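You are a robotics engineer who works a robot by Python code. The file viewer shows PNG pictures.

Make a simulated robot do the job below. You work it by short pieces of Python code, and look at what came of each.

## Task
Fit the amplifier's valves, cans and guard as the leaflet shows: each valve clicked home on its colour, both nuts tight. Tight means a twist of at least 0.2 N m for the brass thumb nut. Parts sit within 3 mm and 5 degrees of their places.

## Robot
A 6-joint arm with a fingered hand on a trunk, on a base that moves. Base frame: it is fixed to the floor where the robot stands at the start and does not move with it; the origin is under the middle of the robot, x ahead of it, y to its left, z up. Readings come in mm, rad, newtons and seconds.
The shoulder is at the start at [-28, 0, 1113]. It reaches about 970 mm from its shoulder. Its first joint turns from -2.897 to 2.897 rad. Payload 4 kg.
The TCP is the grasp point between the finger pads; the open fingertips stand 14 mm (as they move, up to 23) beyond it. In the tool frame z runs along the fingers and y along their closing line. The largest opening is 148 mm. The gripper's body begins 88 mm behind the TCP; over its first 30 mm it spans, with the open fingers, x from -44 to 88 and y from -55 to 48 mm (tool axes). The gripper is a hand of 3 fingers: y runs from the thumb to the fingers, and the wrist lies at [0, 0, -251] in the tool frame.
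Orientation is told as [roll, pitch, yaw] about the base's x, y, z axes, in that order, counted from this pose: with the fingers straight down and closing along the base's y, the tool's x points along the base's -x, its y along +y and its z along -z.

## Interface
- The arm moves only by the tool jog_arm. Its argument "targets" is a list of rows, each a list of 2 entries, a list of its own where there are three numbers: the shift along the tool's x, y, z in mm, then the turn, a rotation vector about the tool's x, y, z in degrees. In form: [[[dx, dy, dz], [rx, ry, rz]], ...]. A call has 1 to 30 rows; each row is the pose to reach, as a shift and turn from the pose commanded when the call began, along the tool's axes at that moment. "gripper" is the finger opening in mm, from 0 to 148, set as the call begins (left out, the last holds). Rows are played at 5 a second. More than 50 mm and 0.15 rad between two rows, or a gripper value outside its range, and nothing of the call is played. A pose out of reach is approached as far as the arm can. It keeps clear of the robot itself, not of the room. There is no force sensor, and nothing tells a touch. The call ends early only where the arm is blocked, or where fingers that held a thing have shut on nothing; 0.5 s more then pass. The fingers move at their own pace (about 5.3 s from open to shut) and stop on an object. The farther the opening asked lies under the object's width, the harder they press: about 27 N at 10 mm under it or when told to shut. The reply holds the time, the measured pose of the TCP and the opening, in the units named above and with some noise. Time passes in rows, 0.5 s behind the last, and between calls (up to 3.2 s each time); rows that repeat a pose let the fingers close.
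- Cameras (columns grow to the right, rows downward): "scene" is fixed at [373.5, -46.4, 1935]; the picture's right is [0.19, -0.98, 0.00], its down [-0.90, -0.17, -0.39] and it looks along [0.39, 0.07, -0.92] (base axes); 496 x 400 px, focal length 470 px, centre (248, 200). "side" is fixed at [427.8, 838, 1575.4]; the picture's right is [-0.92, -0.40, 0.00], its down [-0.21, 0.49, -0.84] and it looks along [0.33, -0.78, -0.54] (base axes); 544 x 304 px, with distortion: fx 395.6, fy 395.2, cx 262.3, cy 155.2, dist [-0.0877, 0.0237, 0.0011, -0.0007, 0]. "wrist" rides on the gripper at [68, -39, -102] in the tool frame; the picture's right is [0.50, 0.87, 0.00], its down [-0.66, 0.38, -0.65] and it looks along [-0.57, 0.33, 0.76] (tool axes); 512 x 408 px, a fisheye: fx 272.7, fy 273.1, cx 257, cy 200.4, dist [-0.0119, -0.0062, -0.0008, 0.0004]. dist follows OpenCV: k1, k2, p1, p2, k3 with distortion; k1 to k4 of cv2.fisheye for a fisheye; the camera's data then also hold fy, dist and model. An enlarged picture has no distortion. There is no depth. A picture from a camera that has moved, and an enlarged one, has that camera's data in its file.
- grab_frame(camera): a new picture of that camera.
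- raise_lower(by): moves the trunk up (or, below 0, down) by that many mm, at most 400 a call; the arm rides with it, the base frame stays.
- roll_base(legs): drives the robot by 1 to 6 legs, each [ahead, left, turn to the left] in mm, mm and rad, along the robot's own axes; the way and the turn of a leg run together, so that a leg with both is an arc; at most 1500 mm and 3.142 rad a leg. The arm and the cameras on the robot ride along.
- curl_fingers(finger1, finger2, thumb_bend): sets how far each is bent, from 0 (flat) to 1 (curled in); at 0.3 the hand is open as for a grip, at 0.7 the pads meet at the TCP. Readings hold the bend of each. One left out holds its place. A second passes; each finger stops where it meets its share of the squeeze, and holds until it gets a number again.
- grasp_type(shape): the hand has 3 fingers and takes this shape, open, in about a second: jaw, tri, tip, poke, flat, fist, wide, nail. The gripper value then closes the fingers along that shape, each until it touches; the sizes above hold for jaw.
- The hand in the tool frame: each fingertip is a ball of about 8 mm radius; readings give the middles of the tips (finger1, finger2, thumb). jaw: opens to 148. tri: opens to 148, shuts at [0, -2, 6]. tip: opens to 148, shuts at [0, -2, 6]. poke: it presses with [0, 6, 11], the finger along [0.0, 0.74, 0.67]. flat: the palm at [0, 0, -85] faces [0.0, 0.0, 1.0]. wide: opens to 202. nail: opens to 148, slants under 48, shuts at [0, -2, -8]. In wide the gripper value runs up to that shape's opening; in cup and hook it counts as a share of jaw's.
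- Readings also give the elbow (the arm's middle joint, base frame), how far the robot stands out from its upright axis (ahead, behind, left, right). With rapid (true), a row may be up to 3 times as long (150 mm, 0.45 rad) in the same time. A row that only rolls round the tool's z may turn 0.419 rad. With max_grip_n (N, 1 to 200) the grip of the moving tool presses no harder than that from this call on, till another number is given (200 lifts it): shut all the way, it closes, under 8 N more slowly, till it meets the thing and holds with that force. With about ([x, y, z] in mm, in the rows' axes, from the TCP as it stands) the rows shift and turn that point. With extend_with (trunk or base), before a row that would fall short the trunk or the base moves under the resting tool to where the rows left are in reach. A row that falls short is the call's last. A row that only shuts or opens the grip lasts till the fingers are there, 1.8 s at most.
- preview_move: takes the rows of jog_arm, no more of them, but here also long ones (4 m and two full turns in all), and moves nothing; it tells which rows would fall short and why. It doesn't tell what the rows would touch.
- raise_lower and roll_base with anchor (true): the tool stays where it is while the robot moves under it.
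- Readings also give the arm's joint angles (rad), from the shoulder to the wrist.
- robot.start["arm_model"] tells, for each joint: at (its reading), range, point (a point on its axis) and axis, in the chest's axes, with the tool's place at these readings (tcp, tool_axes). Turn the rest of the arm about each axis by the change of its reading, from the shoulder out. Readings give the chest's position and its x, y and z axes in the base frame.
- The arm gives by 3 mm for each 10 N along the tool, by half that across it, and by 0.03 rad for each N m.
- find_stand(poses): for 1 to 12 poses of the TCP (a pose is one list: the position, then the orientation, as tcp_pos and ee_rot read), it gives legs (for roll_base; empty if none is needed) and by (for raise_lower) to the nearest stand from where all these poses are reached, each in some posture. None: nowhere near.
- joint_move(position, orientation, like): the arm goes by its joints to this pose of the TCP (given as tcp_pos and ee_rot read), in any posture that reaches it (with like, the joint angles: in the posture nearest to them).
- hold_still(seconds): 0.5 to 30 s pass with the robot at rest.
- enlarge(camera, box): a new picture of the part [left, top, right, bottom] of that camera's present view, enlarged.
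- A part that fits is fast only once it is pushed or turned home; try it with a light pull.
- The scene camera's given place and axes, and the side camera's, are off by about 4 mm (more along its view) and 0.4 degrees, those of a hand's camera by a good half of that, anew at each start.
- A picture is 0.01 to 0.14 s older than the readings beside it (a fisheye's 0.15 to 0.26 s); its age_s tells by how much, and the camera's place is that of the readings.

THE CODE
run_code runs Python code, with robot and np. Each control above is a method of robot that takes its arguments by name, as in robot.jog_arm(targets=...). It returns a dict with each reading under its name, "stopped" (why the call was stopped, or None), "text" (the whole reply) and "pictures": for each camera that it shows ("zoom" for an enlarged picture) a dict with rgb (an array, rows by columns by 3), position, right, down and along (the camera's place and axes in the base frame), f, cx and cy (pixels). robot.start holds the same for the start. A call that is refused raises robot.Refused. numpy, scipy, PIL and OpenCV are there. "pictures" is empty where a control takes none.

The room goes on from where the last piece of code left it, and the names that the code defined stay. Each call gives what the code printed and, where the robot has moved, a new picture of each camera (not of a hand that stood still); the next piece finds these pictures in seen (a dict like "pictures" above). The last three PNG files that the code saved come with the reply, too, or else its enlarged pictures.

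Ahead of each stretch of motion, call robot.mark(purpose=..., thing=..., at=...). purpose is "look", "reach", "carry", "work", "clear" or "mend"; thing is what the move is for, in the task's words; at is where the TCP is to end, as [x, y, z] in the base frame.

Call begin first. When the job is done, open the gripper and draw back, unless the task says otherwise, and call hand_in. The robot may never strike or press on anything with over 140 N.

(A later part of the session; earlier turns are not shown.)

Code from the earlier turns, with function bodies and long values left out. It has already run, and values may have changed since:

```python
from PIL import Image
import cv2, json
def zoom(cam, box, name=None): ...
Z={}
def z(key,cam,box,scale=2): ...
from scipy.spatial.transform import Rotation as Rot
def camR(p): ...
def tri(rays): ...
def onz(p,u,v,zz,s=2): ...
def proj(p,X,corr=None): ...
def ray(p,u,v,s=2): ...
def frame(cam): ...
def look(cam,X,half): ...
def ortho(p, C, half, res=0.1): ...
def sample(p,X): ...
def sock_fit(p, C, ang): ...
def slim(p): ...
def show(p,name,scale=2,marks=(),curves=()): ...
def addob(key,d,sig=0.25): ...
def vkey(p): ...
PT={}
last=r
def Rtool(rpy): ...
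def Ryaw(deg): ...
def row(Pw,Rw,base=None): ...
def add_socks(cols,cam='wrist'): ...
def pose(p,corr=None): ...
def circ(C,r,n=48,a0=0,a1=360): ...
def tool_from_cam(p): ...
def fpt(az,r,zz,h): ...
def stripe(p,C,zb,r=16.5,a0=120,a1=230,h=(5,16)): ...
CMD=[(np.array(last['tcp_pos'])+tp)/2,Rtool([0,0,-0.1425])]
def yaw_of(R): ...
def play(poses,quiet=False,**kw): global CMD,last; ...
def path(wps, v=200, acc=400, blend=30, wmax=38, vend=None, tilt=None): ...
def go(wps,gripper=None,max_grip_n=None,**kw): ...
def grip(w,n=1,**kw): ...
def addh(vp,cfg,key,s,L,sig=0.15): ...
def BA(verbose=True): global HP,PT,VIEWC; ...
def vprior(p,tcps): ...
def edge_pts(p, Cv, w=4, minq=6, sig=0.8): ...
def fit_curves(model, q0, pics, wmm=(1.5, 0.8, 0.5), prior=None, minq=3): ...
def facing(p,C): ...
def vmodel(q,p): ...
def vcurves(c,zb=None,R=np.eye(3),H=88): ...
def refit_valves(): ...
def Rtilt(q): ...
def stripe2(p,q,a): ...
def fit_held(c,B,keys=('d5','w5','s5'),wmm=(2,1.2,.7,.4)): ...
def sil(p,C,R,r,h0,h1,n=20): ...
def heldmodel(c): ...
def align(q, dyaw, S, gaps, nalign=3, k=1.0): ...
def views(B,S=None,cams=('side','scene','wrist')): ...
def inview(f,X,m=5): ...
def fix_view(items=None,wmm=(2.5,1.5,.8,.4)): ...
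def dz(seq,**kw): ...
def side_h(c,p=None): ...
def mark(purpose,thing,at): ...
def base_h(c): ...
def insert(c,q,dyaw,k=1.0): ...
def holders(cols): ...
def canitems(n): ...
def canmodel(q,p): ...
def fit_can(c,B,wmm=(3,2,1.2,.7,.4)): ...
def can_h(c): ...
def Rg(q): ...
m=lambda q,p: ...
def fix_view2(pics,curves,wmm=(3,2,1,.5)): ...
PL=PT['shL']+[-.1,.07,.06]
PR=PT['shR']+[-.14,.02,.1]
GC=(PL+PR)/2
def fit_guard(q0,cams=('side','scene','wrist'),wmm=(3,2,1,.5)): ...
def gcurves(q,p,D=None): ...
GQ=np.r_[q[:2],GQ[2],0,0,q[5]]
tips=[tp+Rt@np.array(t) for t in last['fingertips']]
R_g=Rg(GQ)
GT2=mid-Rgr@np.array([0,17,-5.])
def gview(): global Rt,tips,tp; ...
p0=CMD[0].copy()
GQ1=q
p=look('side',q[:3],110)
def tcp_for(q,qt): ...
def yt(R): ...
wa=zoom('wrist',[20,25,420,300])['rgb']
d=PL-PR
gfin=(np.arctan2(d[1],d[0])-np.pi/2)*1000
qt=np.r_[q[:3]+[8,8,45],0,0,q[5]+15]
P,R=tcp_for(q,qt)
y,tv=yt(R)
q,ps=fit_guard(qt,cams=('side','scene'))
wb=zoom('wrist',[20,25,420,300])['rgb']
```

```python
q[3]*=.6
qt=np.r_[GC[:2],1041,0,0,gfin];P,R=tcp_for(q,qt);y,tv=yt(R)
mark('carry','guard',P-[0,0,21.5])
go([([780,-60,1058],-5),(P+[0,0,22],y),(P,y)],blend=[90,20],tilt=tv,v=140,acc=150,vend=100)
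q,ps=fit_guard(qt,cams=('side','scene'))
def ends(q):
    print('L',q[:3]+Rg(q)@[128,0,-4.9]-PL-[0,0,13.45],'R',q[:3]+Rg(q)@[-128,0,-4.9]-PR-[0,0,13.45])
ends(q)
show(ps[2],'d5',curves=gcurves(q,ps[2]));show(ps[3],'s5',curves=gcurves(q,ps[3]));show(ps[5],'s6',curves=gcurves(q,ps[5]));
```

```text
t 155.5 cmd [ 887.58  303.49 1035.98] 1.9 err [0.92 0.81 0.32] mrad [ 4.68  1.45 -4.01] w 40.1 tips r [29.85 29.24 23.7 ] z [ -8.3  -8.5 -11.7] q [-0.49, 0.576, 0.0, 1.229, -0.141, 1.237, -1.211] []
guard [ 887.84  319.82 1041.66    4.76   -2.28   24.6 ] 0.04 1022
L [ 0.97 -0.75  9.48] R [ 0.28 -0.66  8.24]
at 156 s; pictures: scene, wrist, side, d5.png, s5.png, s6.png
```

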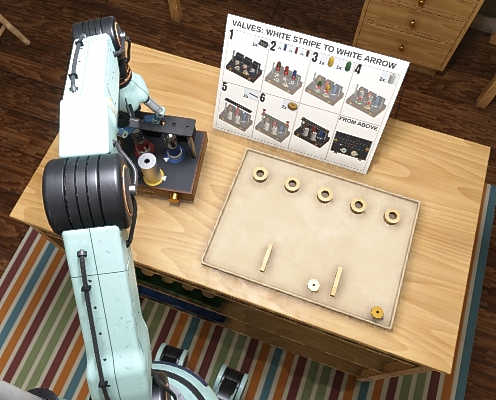

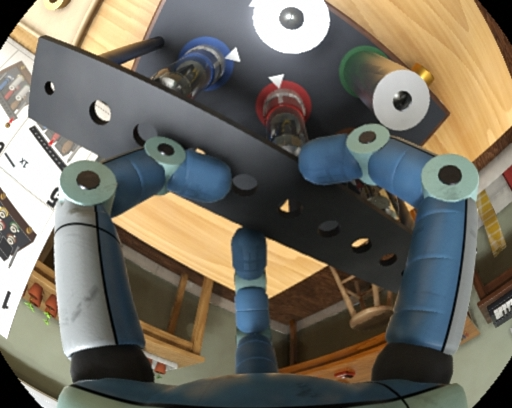

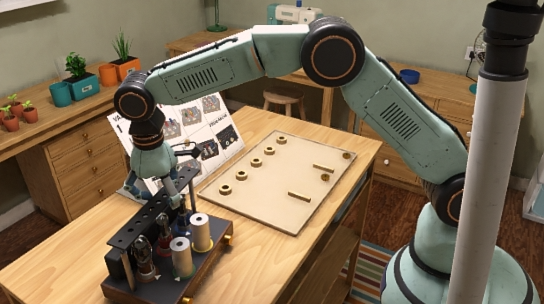

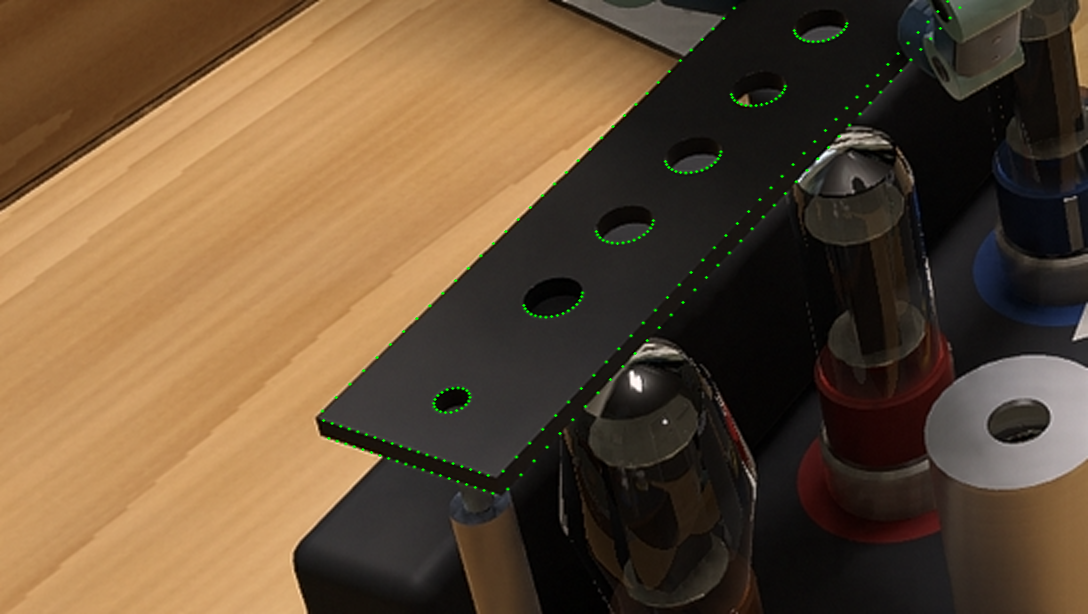

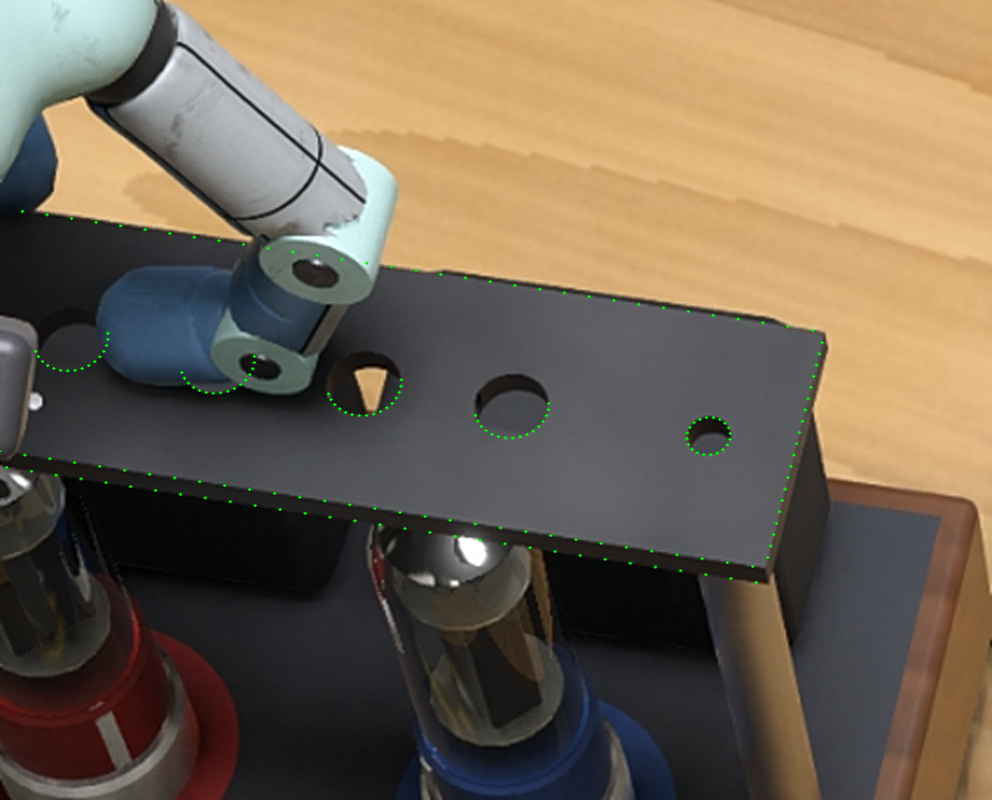

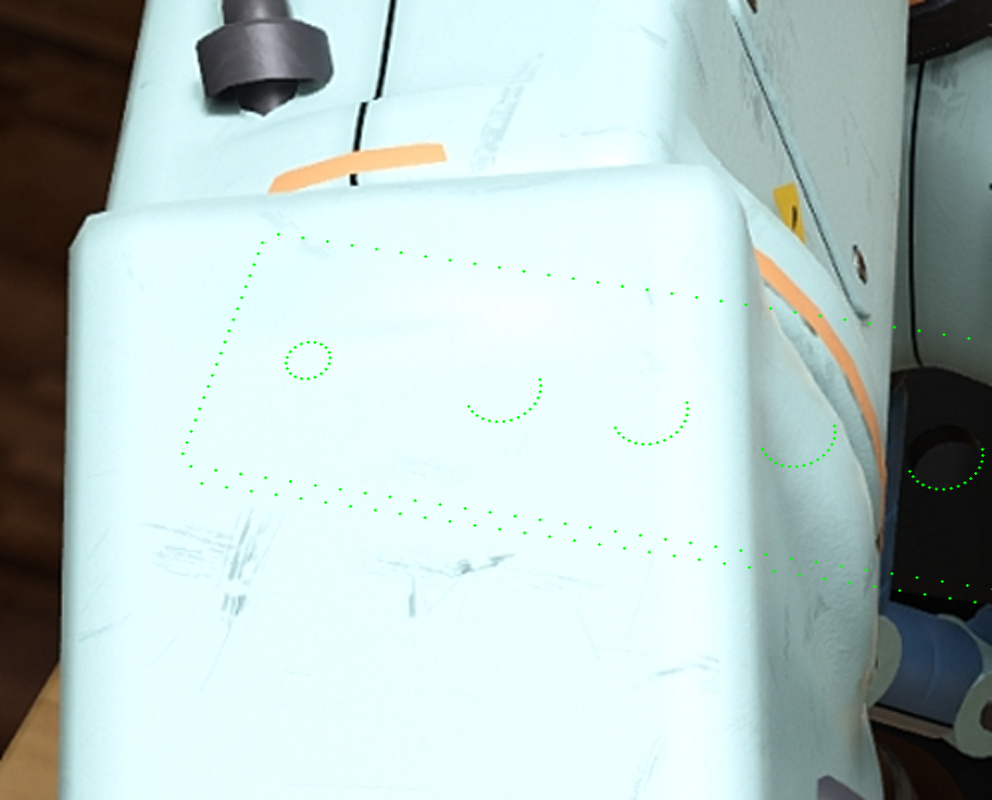

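```python
for C in(PL,PR):
    pp=[look('side',C-[0,0,40],55)]+([look('scene',C-[0,0,40],60)] if C is PR else [])
    print('post shift',fit_curves(lambda q,p:sil(p,C+[q[0],q[1],0],np.eye(3),6.02,-100,-10,40),[0,0],pp,wmm=(1,.5),prior=np.array([1,1.])))
def gmove(q,gaps,nalign=2,k=1.0):
    out=[]
    for i,g in enumerate(gaps):
        a=k*min(1,(i+1)/nalign);qt=q+a*(np.r_[GC[:2],0,0,0,gfin]-q);qt[2]=GC[2]+13.45+4.9+g
        out.append(tcp_for(q,qt))
    play(out);return qt
qt=gmove(q,[7,4.5,3,2.5])
q,ps=fit_guard(qt,cams=('side','scene'),wmm=(2,1,.5));ends(q)
show(ps[2],'d5',curves=gcurves(q,ps[2]));show(ps[3],'s5',curves=gcurves(q,ps[3]));
```

```text
post shift (array([-4.31,  3.52]), np.float64(0.07978759504607223), 78)
post shift (array([-0.02,  0.06]), np.float64(0.0910871838338113), 158)
t 156.5 cmd [ 887.    304.19 1029.7 ] 2.1 err [0.1  2.31 0.6 ] mrad [-0.85  6.83  0.35] w 40.1 tips r [29.85 29.24 23.7 ] z [ -8.3  -8.5 -11.7] q [-0.494, 0.588, 0.0, 1.229, -0.147, 1.236, -1.21] []
guard [ 886.93  320.86 1034.76   -3.06    4.     30.38] 0.09 995
L [-0.71  0.23  1.6 ] R [0.08 0.36 2.31]
at 157 s; pictures: scene, wrist, side, d5.png, s5.png
```

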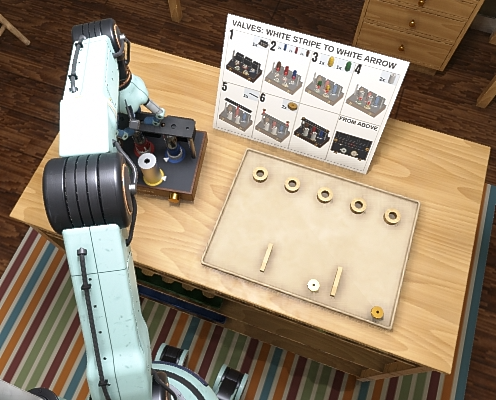

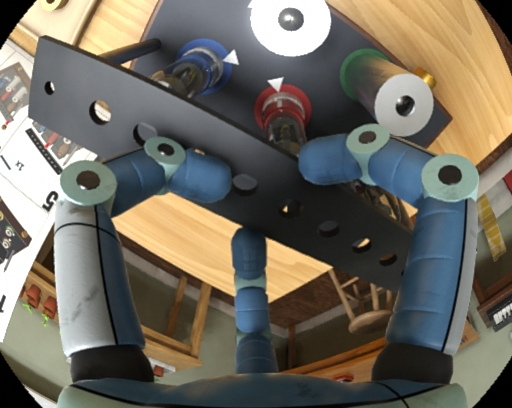

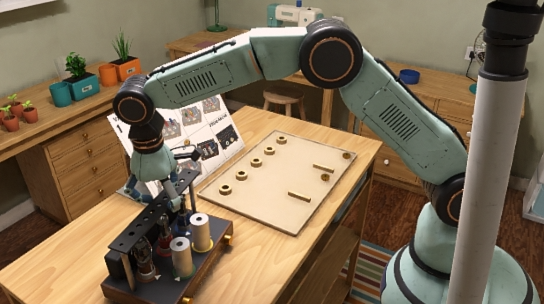

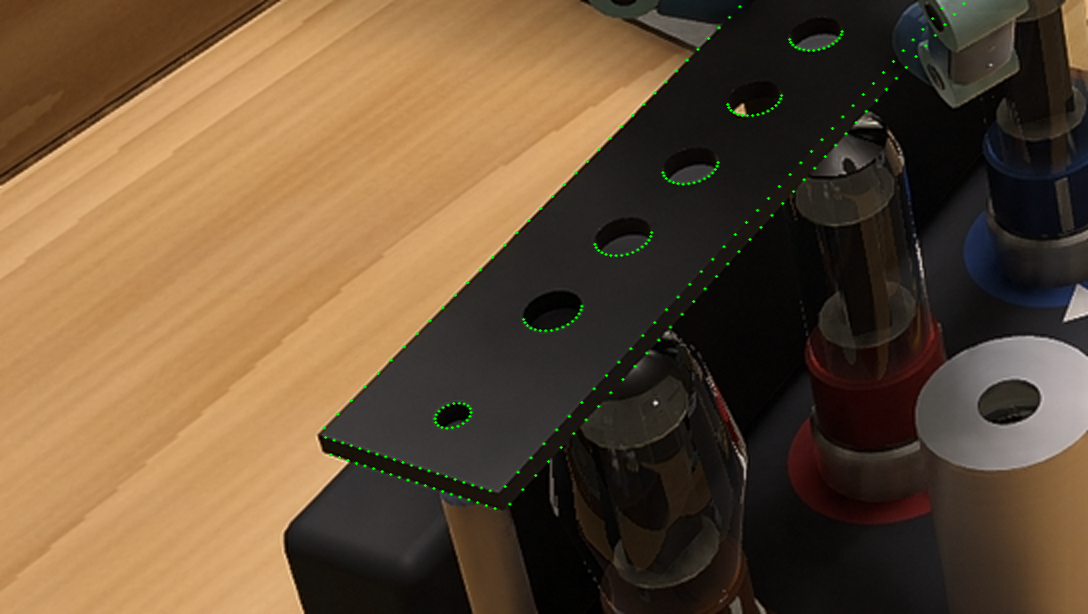

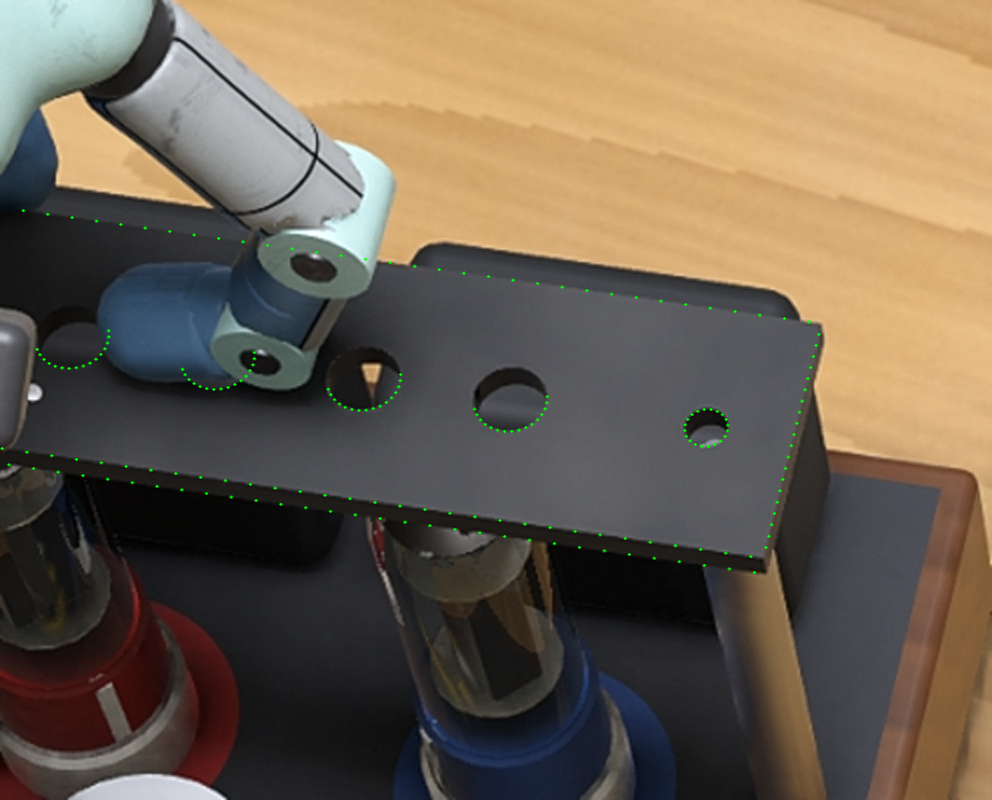

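```python
qt=gmove(q,[1.3,0.3,-1,-2.5],nalign=1,k=0.55)
q,ps=fit_guard(qt,cams=('side','scene'),wmm=(3,2,1,.5));ends(q)
show(ps[2],'d5',curves=gcurves(q,ps[2]));show(ps[3],'s5',curves=gcurves(q,ps[3]));
```

```text
t 157.6 cmd [ 887.14  304.03 1025.22] 2.0 err [0.96 0.97 0.08] mrad [-0.16 -0.88  3.04] w 40.1 tips r [29.85 29.24 23.7 ] z [ -8.3  -8.5 -11.7] q [-0.494, 0.585, 0.0, 1.244, -0.15, 1.215, -1.206] []
guard [ 886.95  321.03 1030.99   -2.53   -4.13   30.84] 0.1 994
L [-0.71  0.41 -2.14] R [ 0.19  0.54 -1.5 ]
at 158 s; pictures: scene, wrist, side, d5.png, s5.png
```

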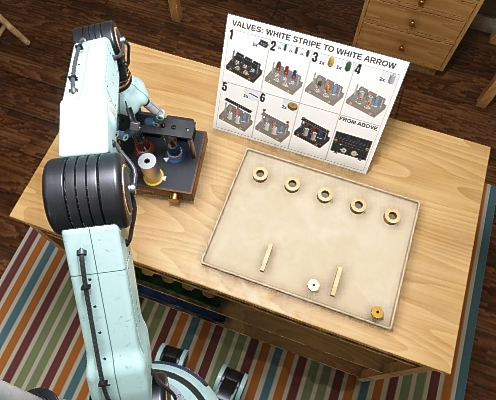

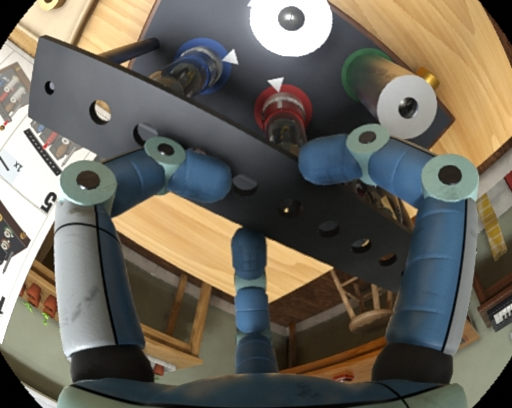

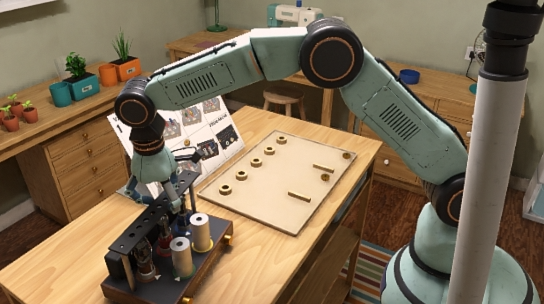

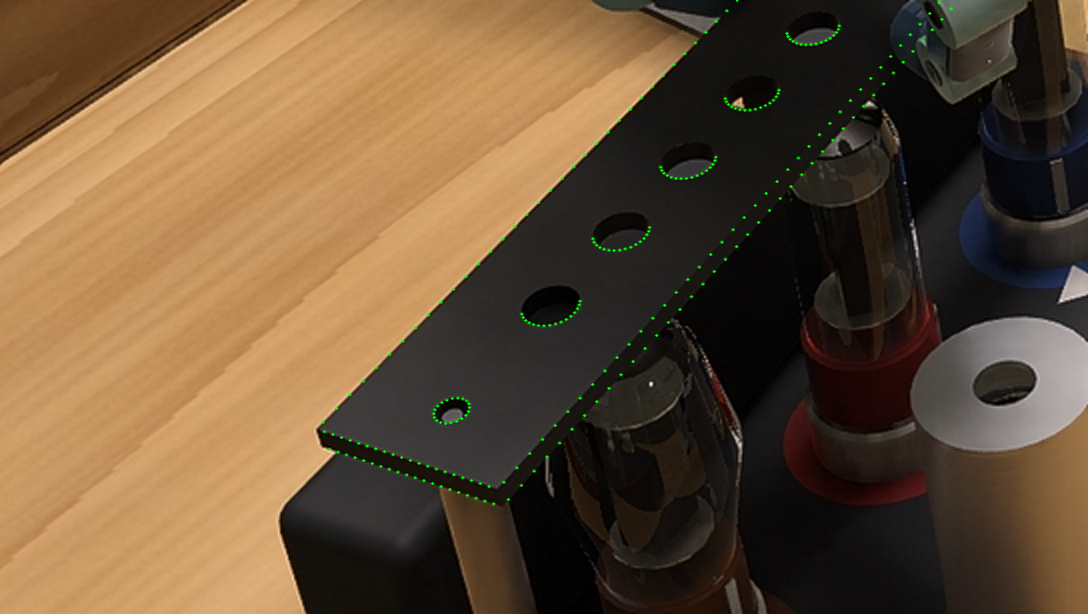

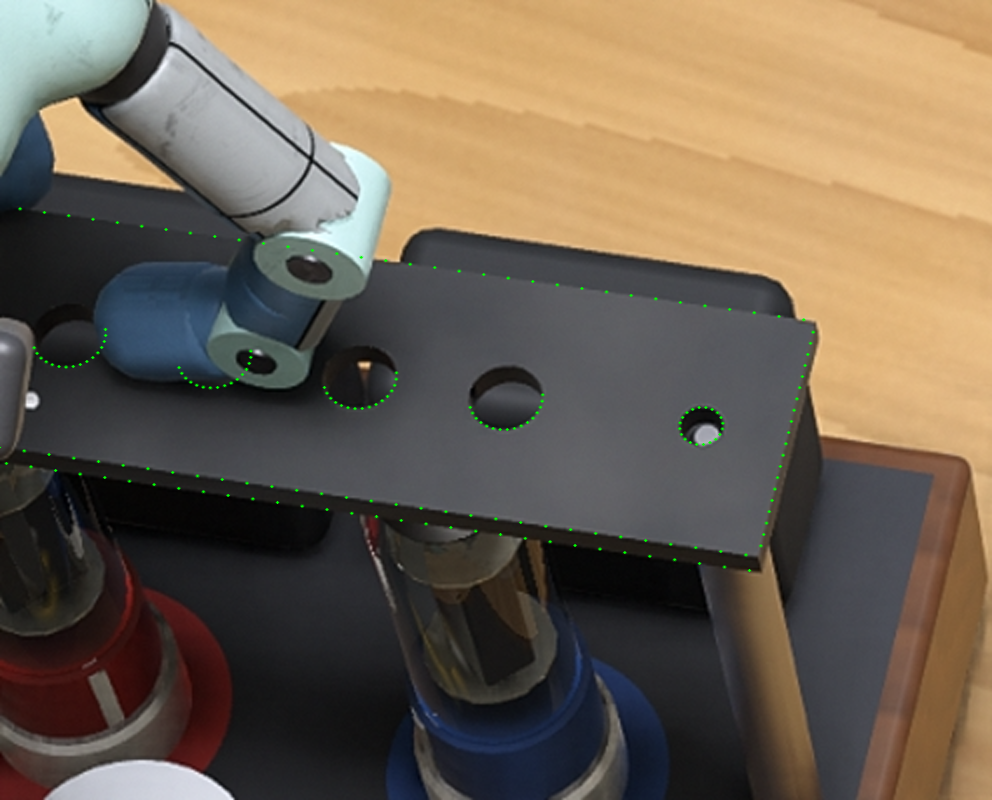

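```python
qt=gmove(q,[-3,-5,-7.5,-10,-12,-13.4],nalign=1,k=0.6)
q,ps=fit_guard(qt,cams=('side','scene'),wmm=(3,2,1,.5));ends(q)
show(ps[2],'d5',curves=gcurves(q,ps[2]));show(ps[3],'s5',curves=gcurves(q,ps[3]));
```

```text
t 159.0 cmd [ 887.26  303.74 1013.61] 1.9 err [0.54 0.26 0.69] mrad [-2.62 -5.39  3.17] w 40.1 tips r [29.85 29.24 23.7 ] z [ -8.3  -8.5 -11.7] q [-0.492, 0.593, 0.0, 1.264, -0.152, 1.187, -1.204] []
guard [ 886.91  319.92 1020.     -1.99   -7.49   30.6 ] 0.11 986
L [ -0.7   -0.7  -13.07] R [  0.14  -0.57 -12.54]
at 159 s; pictures: scene, wrist, side, d5.png, s5.png
```

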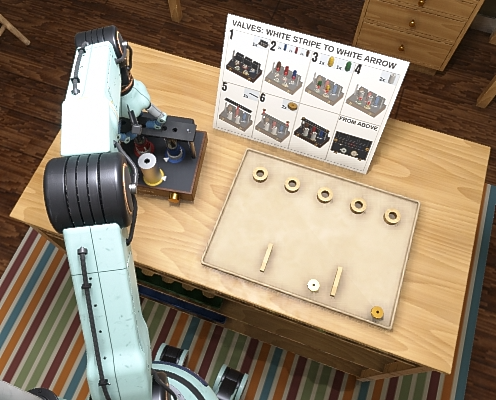

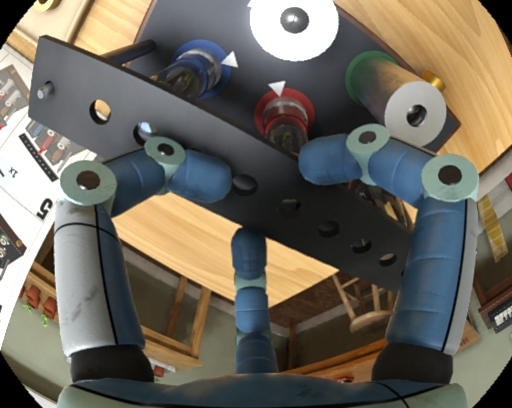

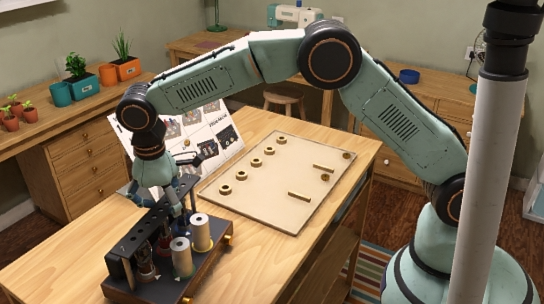

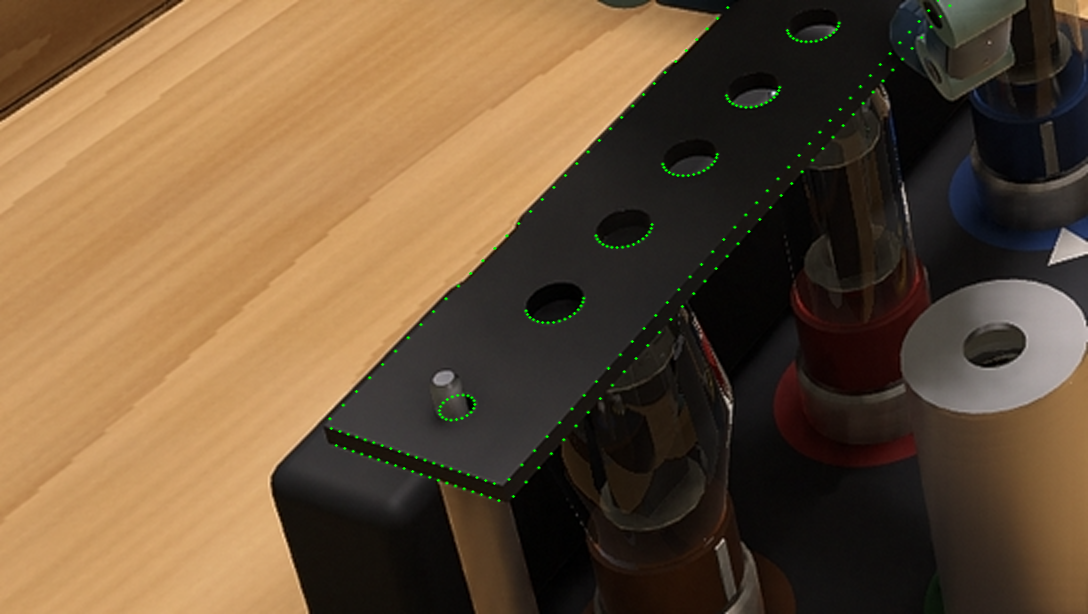

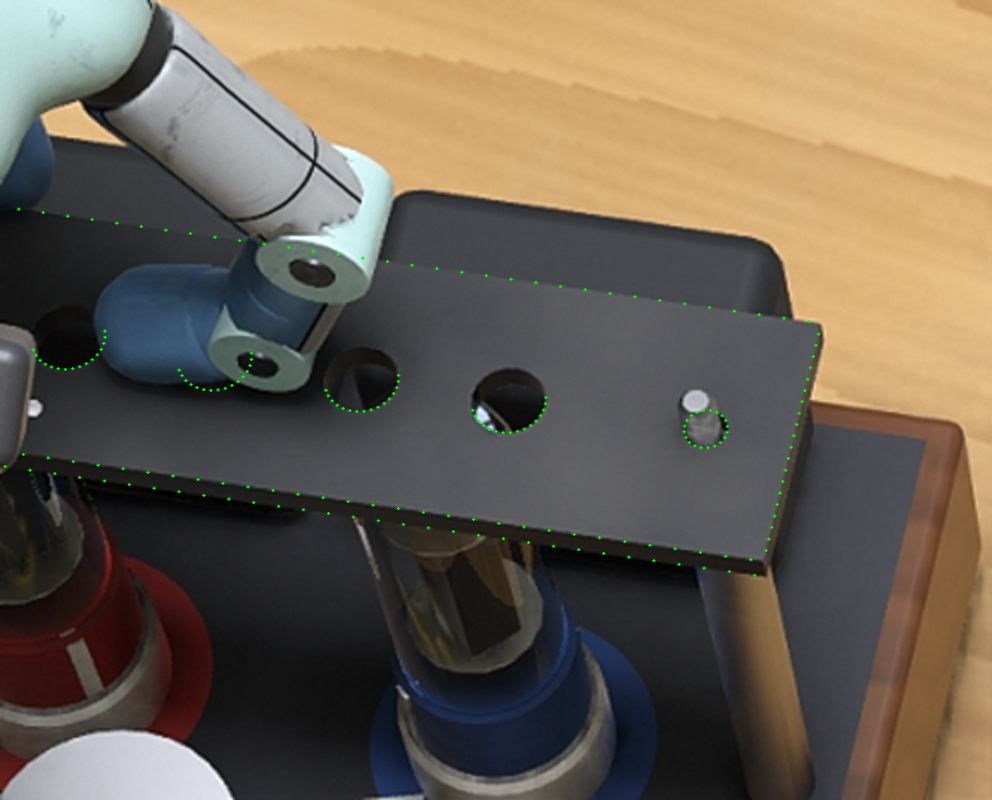

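```python
NUT={}
for n in('nut1','nut2'):
    C=PT[n];pp=[look('side',C,45),look('scene',C,60)]
    def m(q,p):
        a=facing(p,C);return [circ(q[:3],q[3],60),circ(q[:3],q[4],20),circ(q[:3]-[0,0,q[5]],q[3],30,a-70,a+70)]
    q,e,k=fit_curves(m,[*C,14,3.2,10],pp,wmm=(1.5,1,.5));NUT[n]=q;print(n,q,e,k)
    O=ortho(pp[1],np.r_[C[:2],864],70,0.2)
    for r_ in(14,20,30,40,50,60): cv2.circle(O,(350,350),int(r_*5),(0,255,0),1)
    Image.fromarray(O).save('o_'+n+'.png')
show(pp[0],'d5',scale=3,curves=m(q,pp[0]))
print(tri([ray(Z['sI'],680,738),ray(Z['dH'],1043,152)]))
```

```text
nut1 [ 636.43 -148.39  872.74   13.07    3.27    9.05] 0.050852100994834705 210
nut2 [ 603.66 -297.3   872.74   13.05    3.29    9.07] 0.06058960877708231 219
(array([ 580.29, -329.86,  867.06]), [np.float64(0.30842253626848787), np.float64(0.3084225362685235)])
at 159 s; pictures: o_nut1.png, o_nut2.png, d5.png
```

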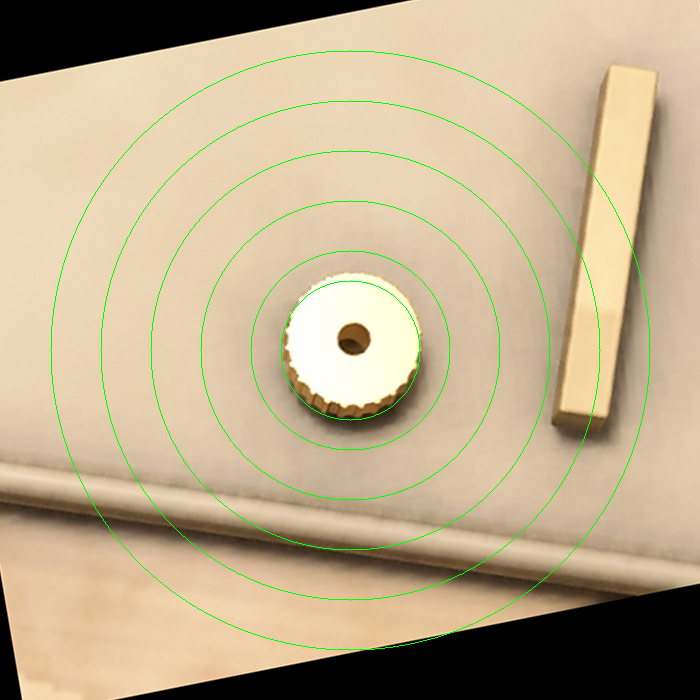

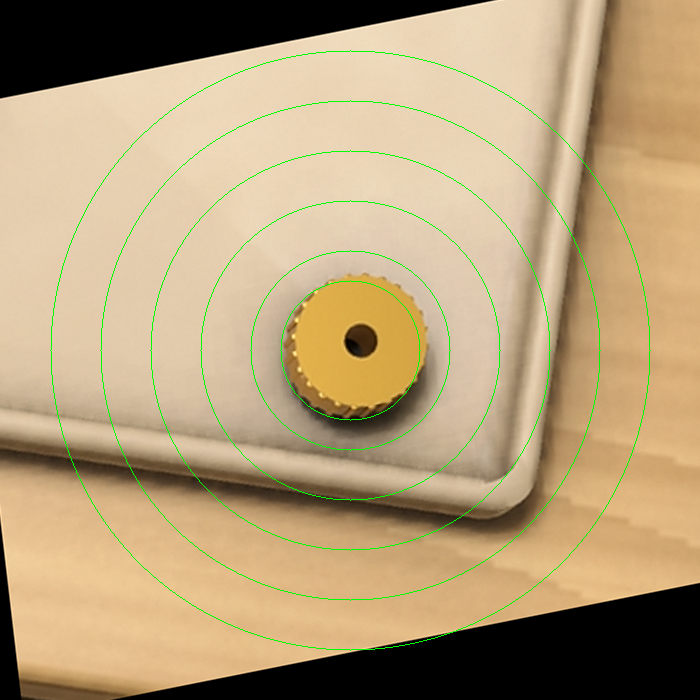

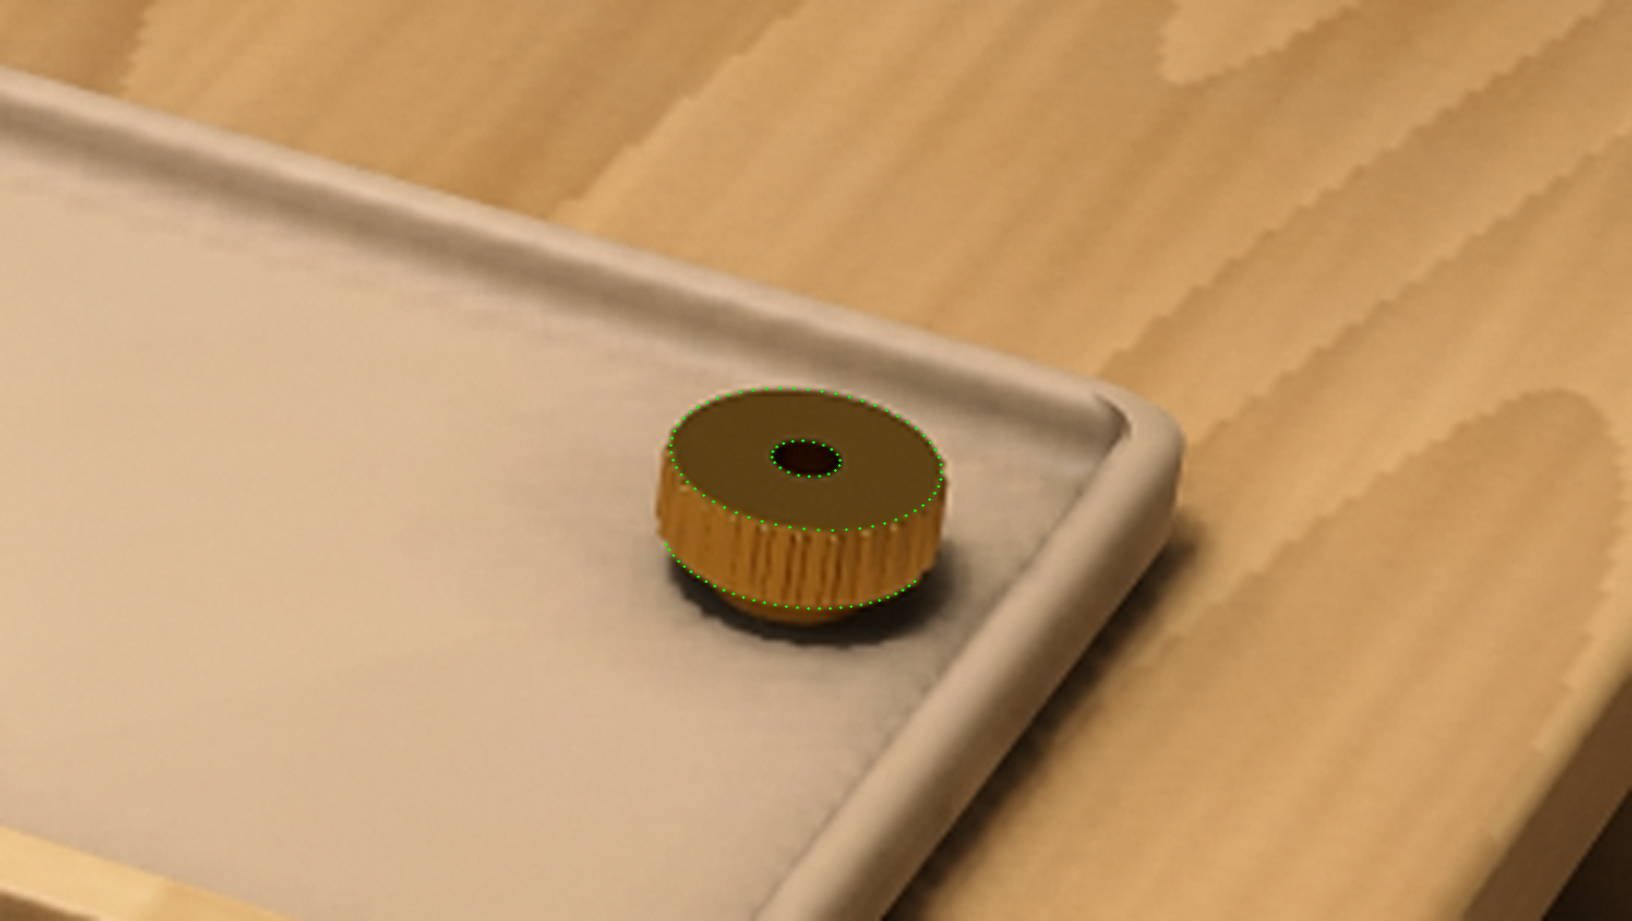

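```python
mark('clear','guard',CMD[0]+[0,0,45])
dz([-0.7,0.5,3.5,9,18,30,42],gripper=54.,max_grip_n=200)
q,ps=fit_guard(np.r_[GC[:2],1019.4,0,0,gfin],cams=('side','scene'),wmm=(2,1,.5));ends(q);GF=q
assert abs(q[2]-1019.4)<1
OFF=np.array([0.,0.4,1.8]);N=NUT['nut1'][:3]-[0,0,14];GHn=16.8   # TCP over the nut's foot
mark('reach','brass thumb nut',N+[0,0,GHn])
r=robot.grasp_type(shape='jaw')
V=N-OFF;p0=CMD[0].copy()
go([(p0+[-15,-30,22],0),([V[0],V[1],985],-39),(V+[0,0,GHn+20],-39)],gripper=38,blend=[25,70],v=170,acc=300,vend=130,tilt=[0,0,0])
def nutcurves(q,p):
    C=np.array(q[:3]);R=Rtilt(q);a=facing(p,C)
    return [C+c@R.T for c in (circ([0,0,14],13.05,60),circ([0,0,14],3.28,24),circ([0,0,5],13.2,24,a-55,a+55))]
p=look('wrist',N+[0,0,10],35);tp,Rt=fix_view2([p],lambda p:nutcurves(np.r_[N,0,0],p));print('hand-nut',tp-N)
show(p,'w5',curves=p['cv']);show(look('side',N+[0,0,30],50),'d5');show(look('side',GC-[0,0,50],160),'d6');
```

```text
t 161.6 cmd [ 887.26  303.74 1055.61] 1.9 err [-0.46  0.86  0.29] mrad [-2.62 -5.39  3.17] w 54.4 tips r [35.26 35.76 35.31] z [-5.7 -4.9 -4.7] q [-0.497, 0.562, 0.0, 1.203, -0.147, 1.279, -1.213] []
guard [ 886.82  319.77 1019.4     0.05   -3.37   30.33] 0.08 995
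L [ -0.78  -0.84 -13.39] R [ -0.01  -0.71 -13.42]
t 167.5 cmd [ 636.43 -148.79  893.74] -39.0 err [0.67 1.29 0.76] mrad [ 3.01  5.28 -5.32] w 38.4 tips r [26.61 26.24 26.8 ] z [5.7 4.3 6.9] q [0.569, 0.387, 0.0, 2.089, 0.143, 0.552, -1.717] []
view corr [-0.28  0.33 -1.85 -0.09 -0.13 -0.07] res 0.08 114 hand-cmd [-0.37  0.92  2.66] [ 0.09  4.61 -2.46]
hand-nut [-0.37  0.52 37.66]
at 168 s; pictures: scene, wrist, side, w5.png, d5.png, d6.png
```

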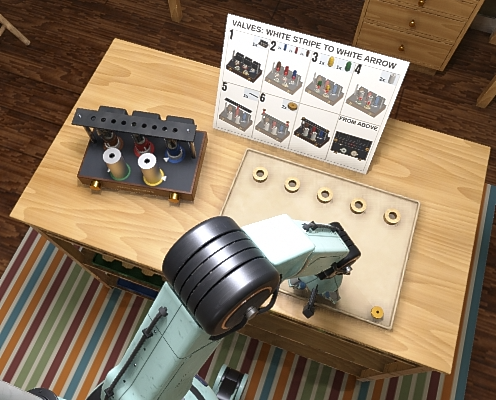

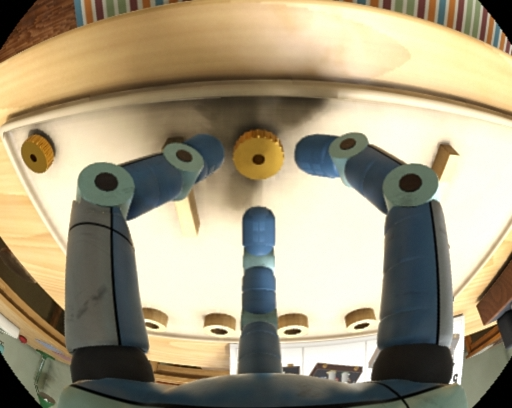

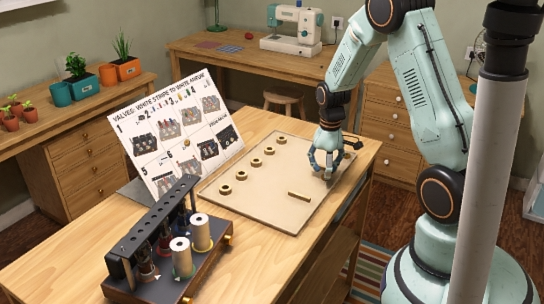

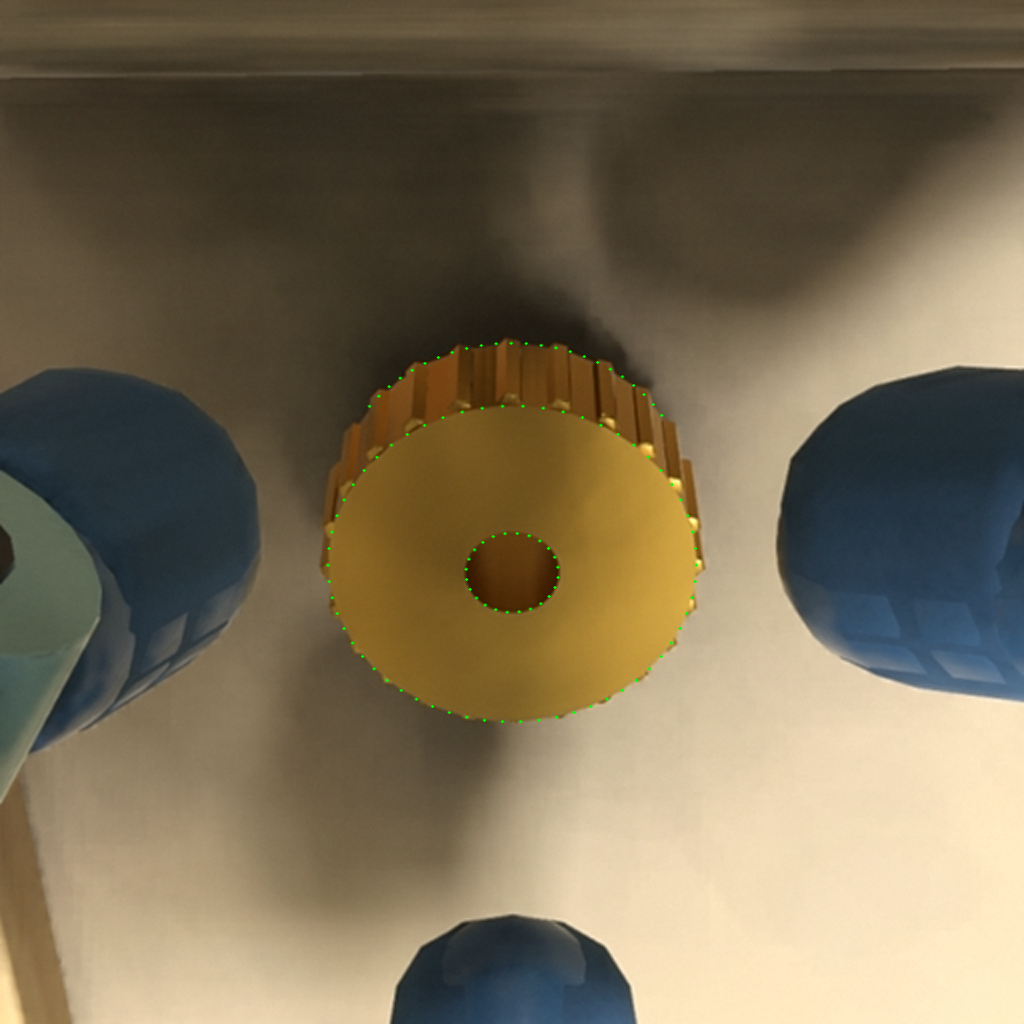

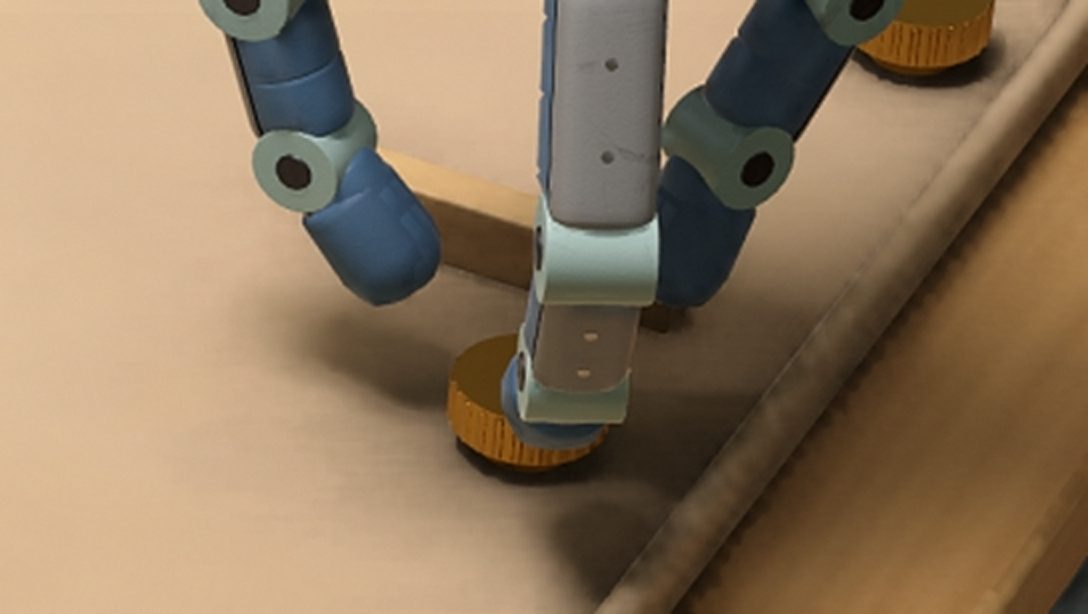

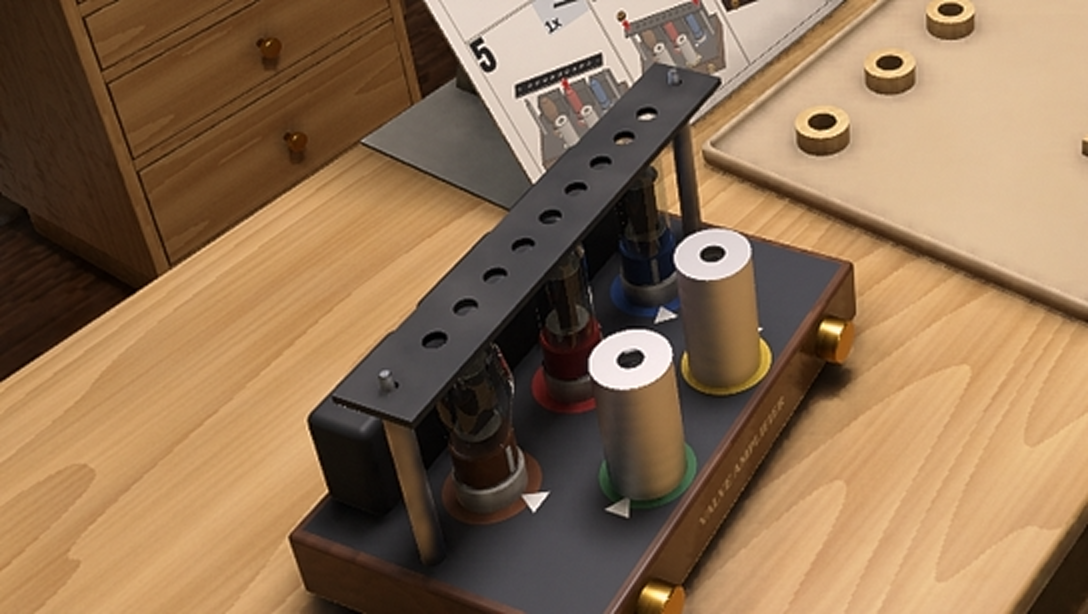

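```python
go([(CMD[0]+N+[0,0,16.0]-tp,-39)],v=50,acc=120)
p=look('wrist',N+[0,0,10],35);tp,Rt=fix_view2([p],lambda p:nutcurves(np.r_[N,0,0],p));print('hand-nut',tp-N)
grip(13,n=2);print(last['fingertips'])
def nut_in_hand(g=15.,wmm=(2.5,1.5,.8,.4)):
    f=frame('wrist');t,R=tool_from_cam(f);B=t+R@[0,0,g];p=look('wrist',B+[0,0,10],30)
    tv=Rot.from_matrix(R@Ryaw(yaw_of(R)).T).as_rotvec()*1000
    q,e,n=fit_curves(nutcurves,np.r_[B,tv[:2]],[p],wmm=wmm,prior=np.array([3,3,3,60,60.]))
    b=R.T@(q[:3]-t);ax=R.T@Rtilt(q)[:,2];print('nut foot in tool',b,'axis',ax[:2]*1000,round(e,2),n);show(p,'w5',curves=nutcurves(q,p));return b,ax
b,ax=nut_in_hand();show(look('side',N+[0,0,20],45),'d5');
```

```text
t 168.8 cmd [ 636.8  -149.31  872.08] -39.0 err [1.4  0.51 1.92] mrad [ 2.86  6.7  -1.31] w 38.4 tips r [26.61 26.24 26.8 ] z [5.7 4.3 6.9] q [0.565, 0.436, 0.0, 2.087, 0.154, 0.506, -1.726] []
view corr [-0.72 -0.95 -2.05  0.07 -0.01  0.06] res 0.07 114 hand-cmd [-0.53  0.58  2.65] [ 1.04  6.35 -1.16]
hand-nut [-0.16 -0.34 16.  ]
t 169.8 cmd [ 636.8  -149.31  872.08] -39.0 err [1.2  0.51 1.92] mrad [ 0.97  4.37 -4.32] w 24.6 tips r [17.9  17.66 17.1 ] z [4.8 3.7 4.2] q [0.565, 0.436, 0.0, 2.089, 0.155, 0.504, -1.726] []
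[[15.3, 9.3, 4.8], [-15.2, 9.0, 3.7], [-0.1, -17.1, 4.2]]
nut foot in tool [-0.44  0.75 13.69] axis [ 7.45 -8.92] 0.06 94
at 170 s; pictures: scene, wrist, side, w5.png, d5.png
```

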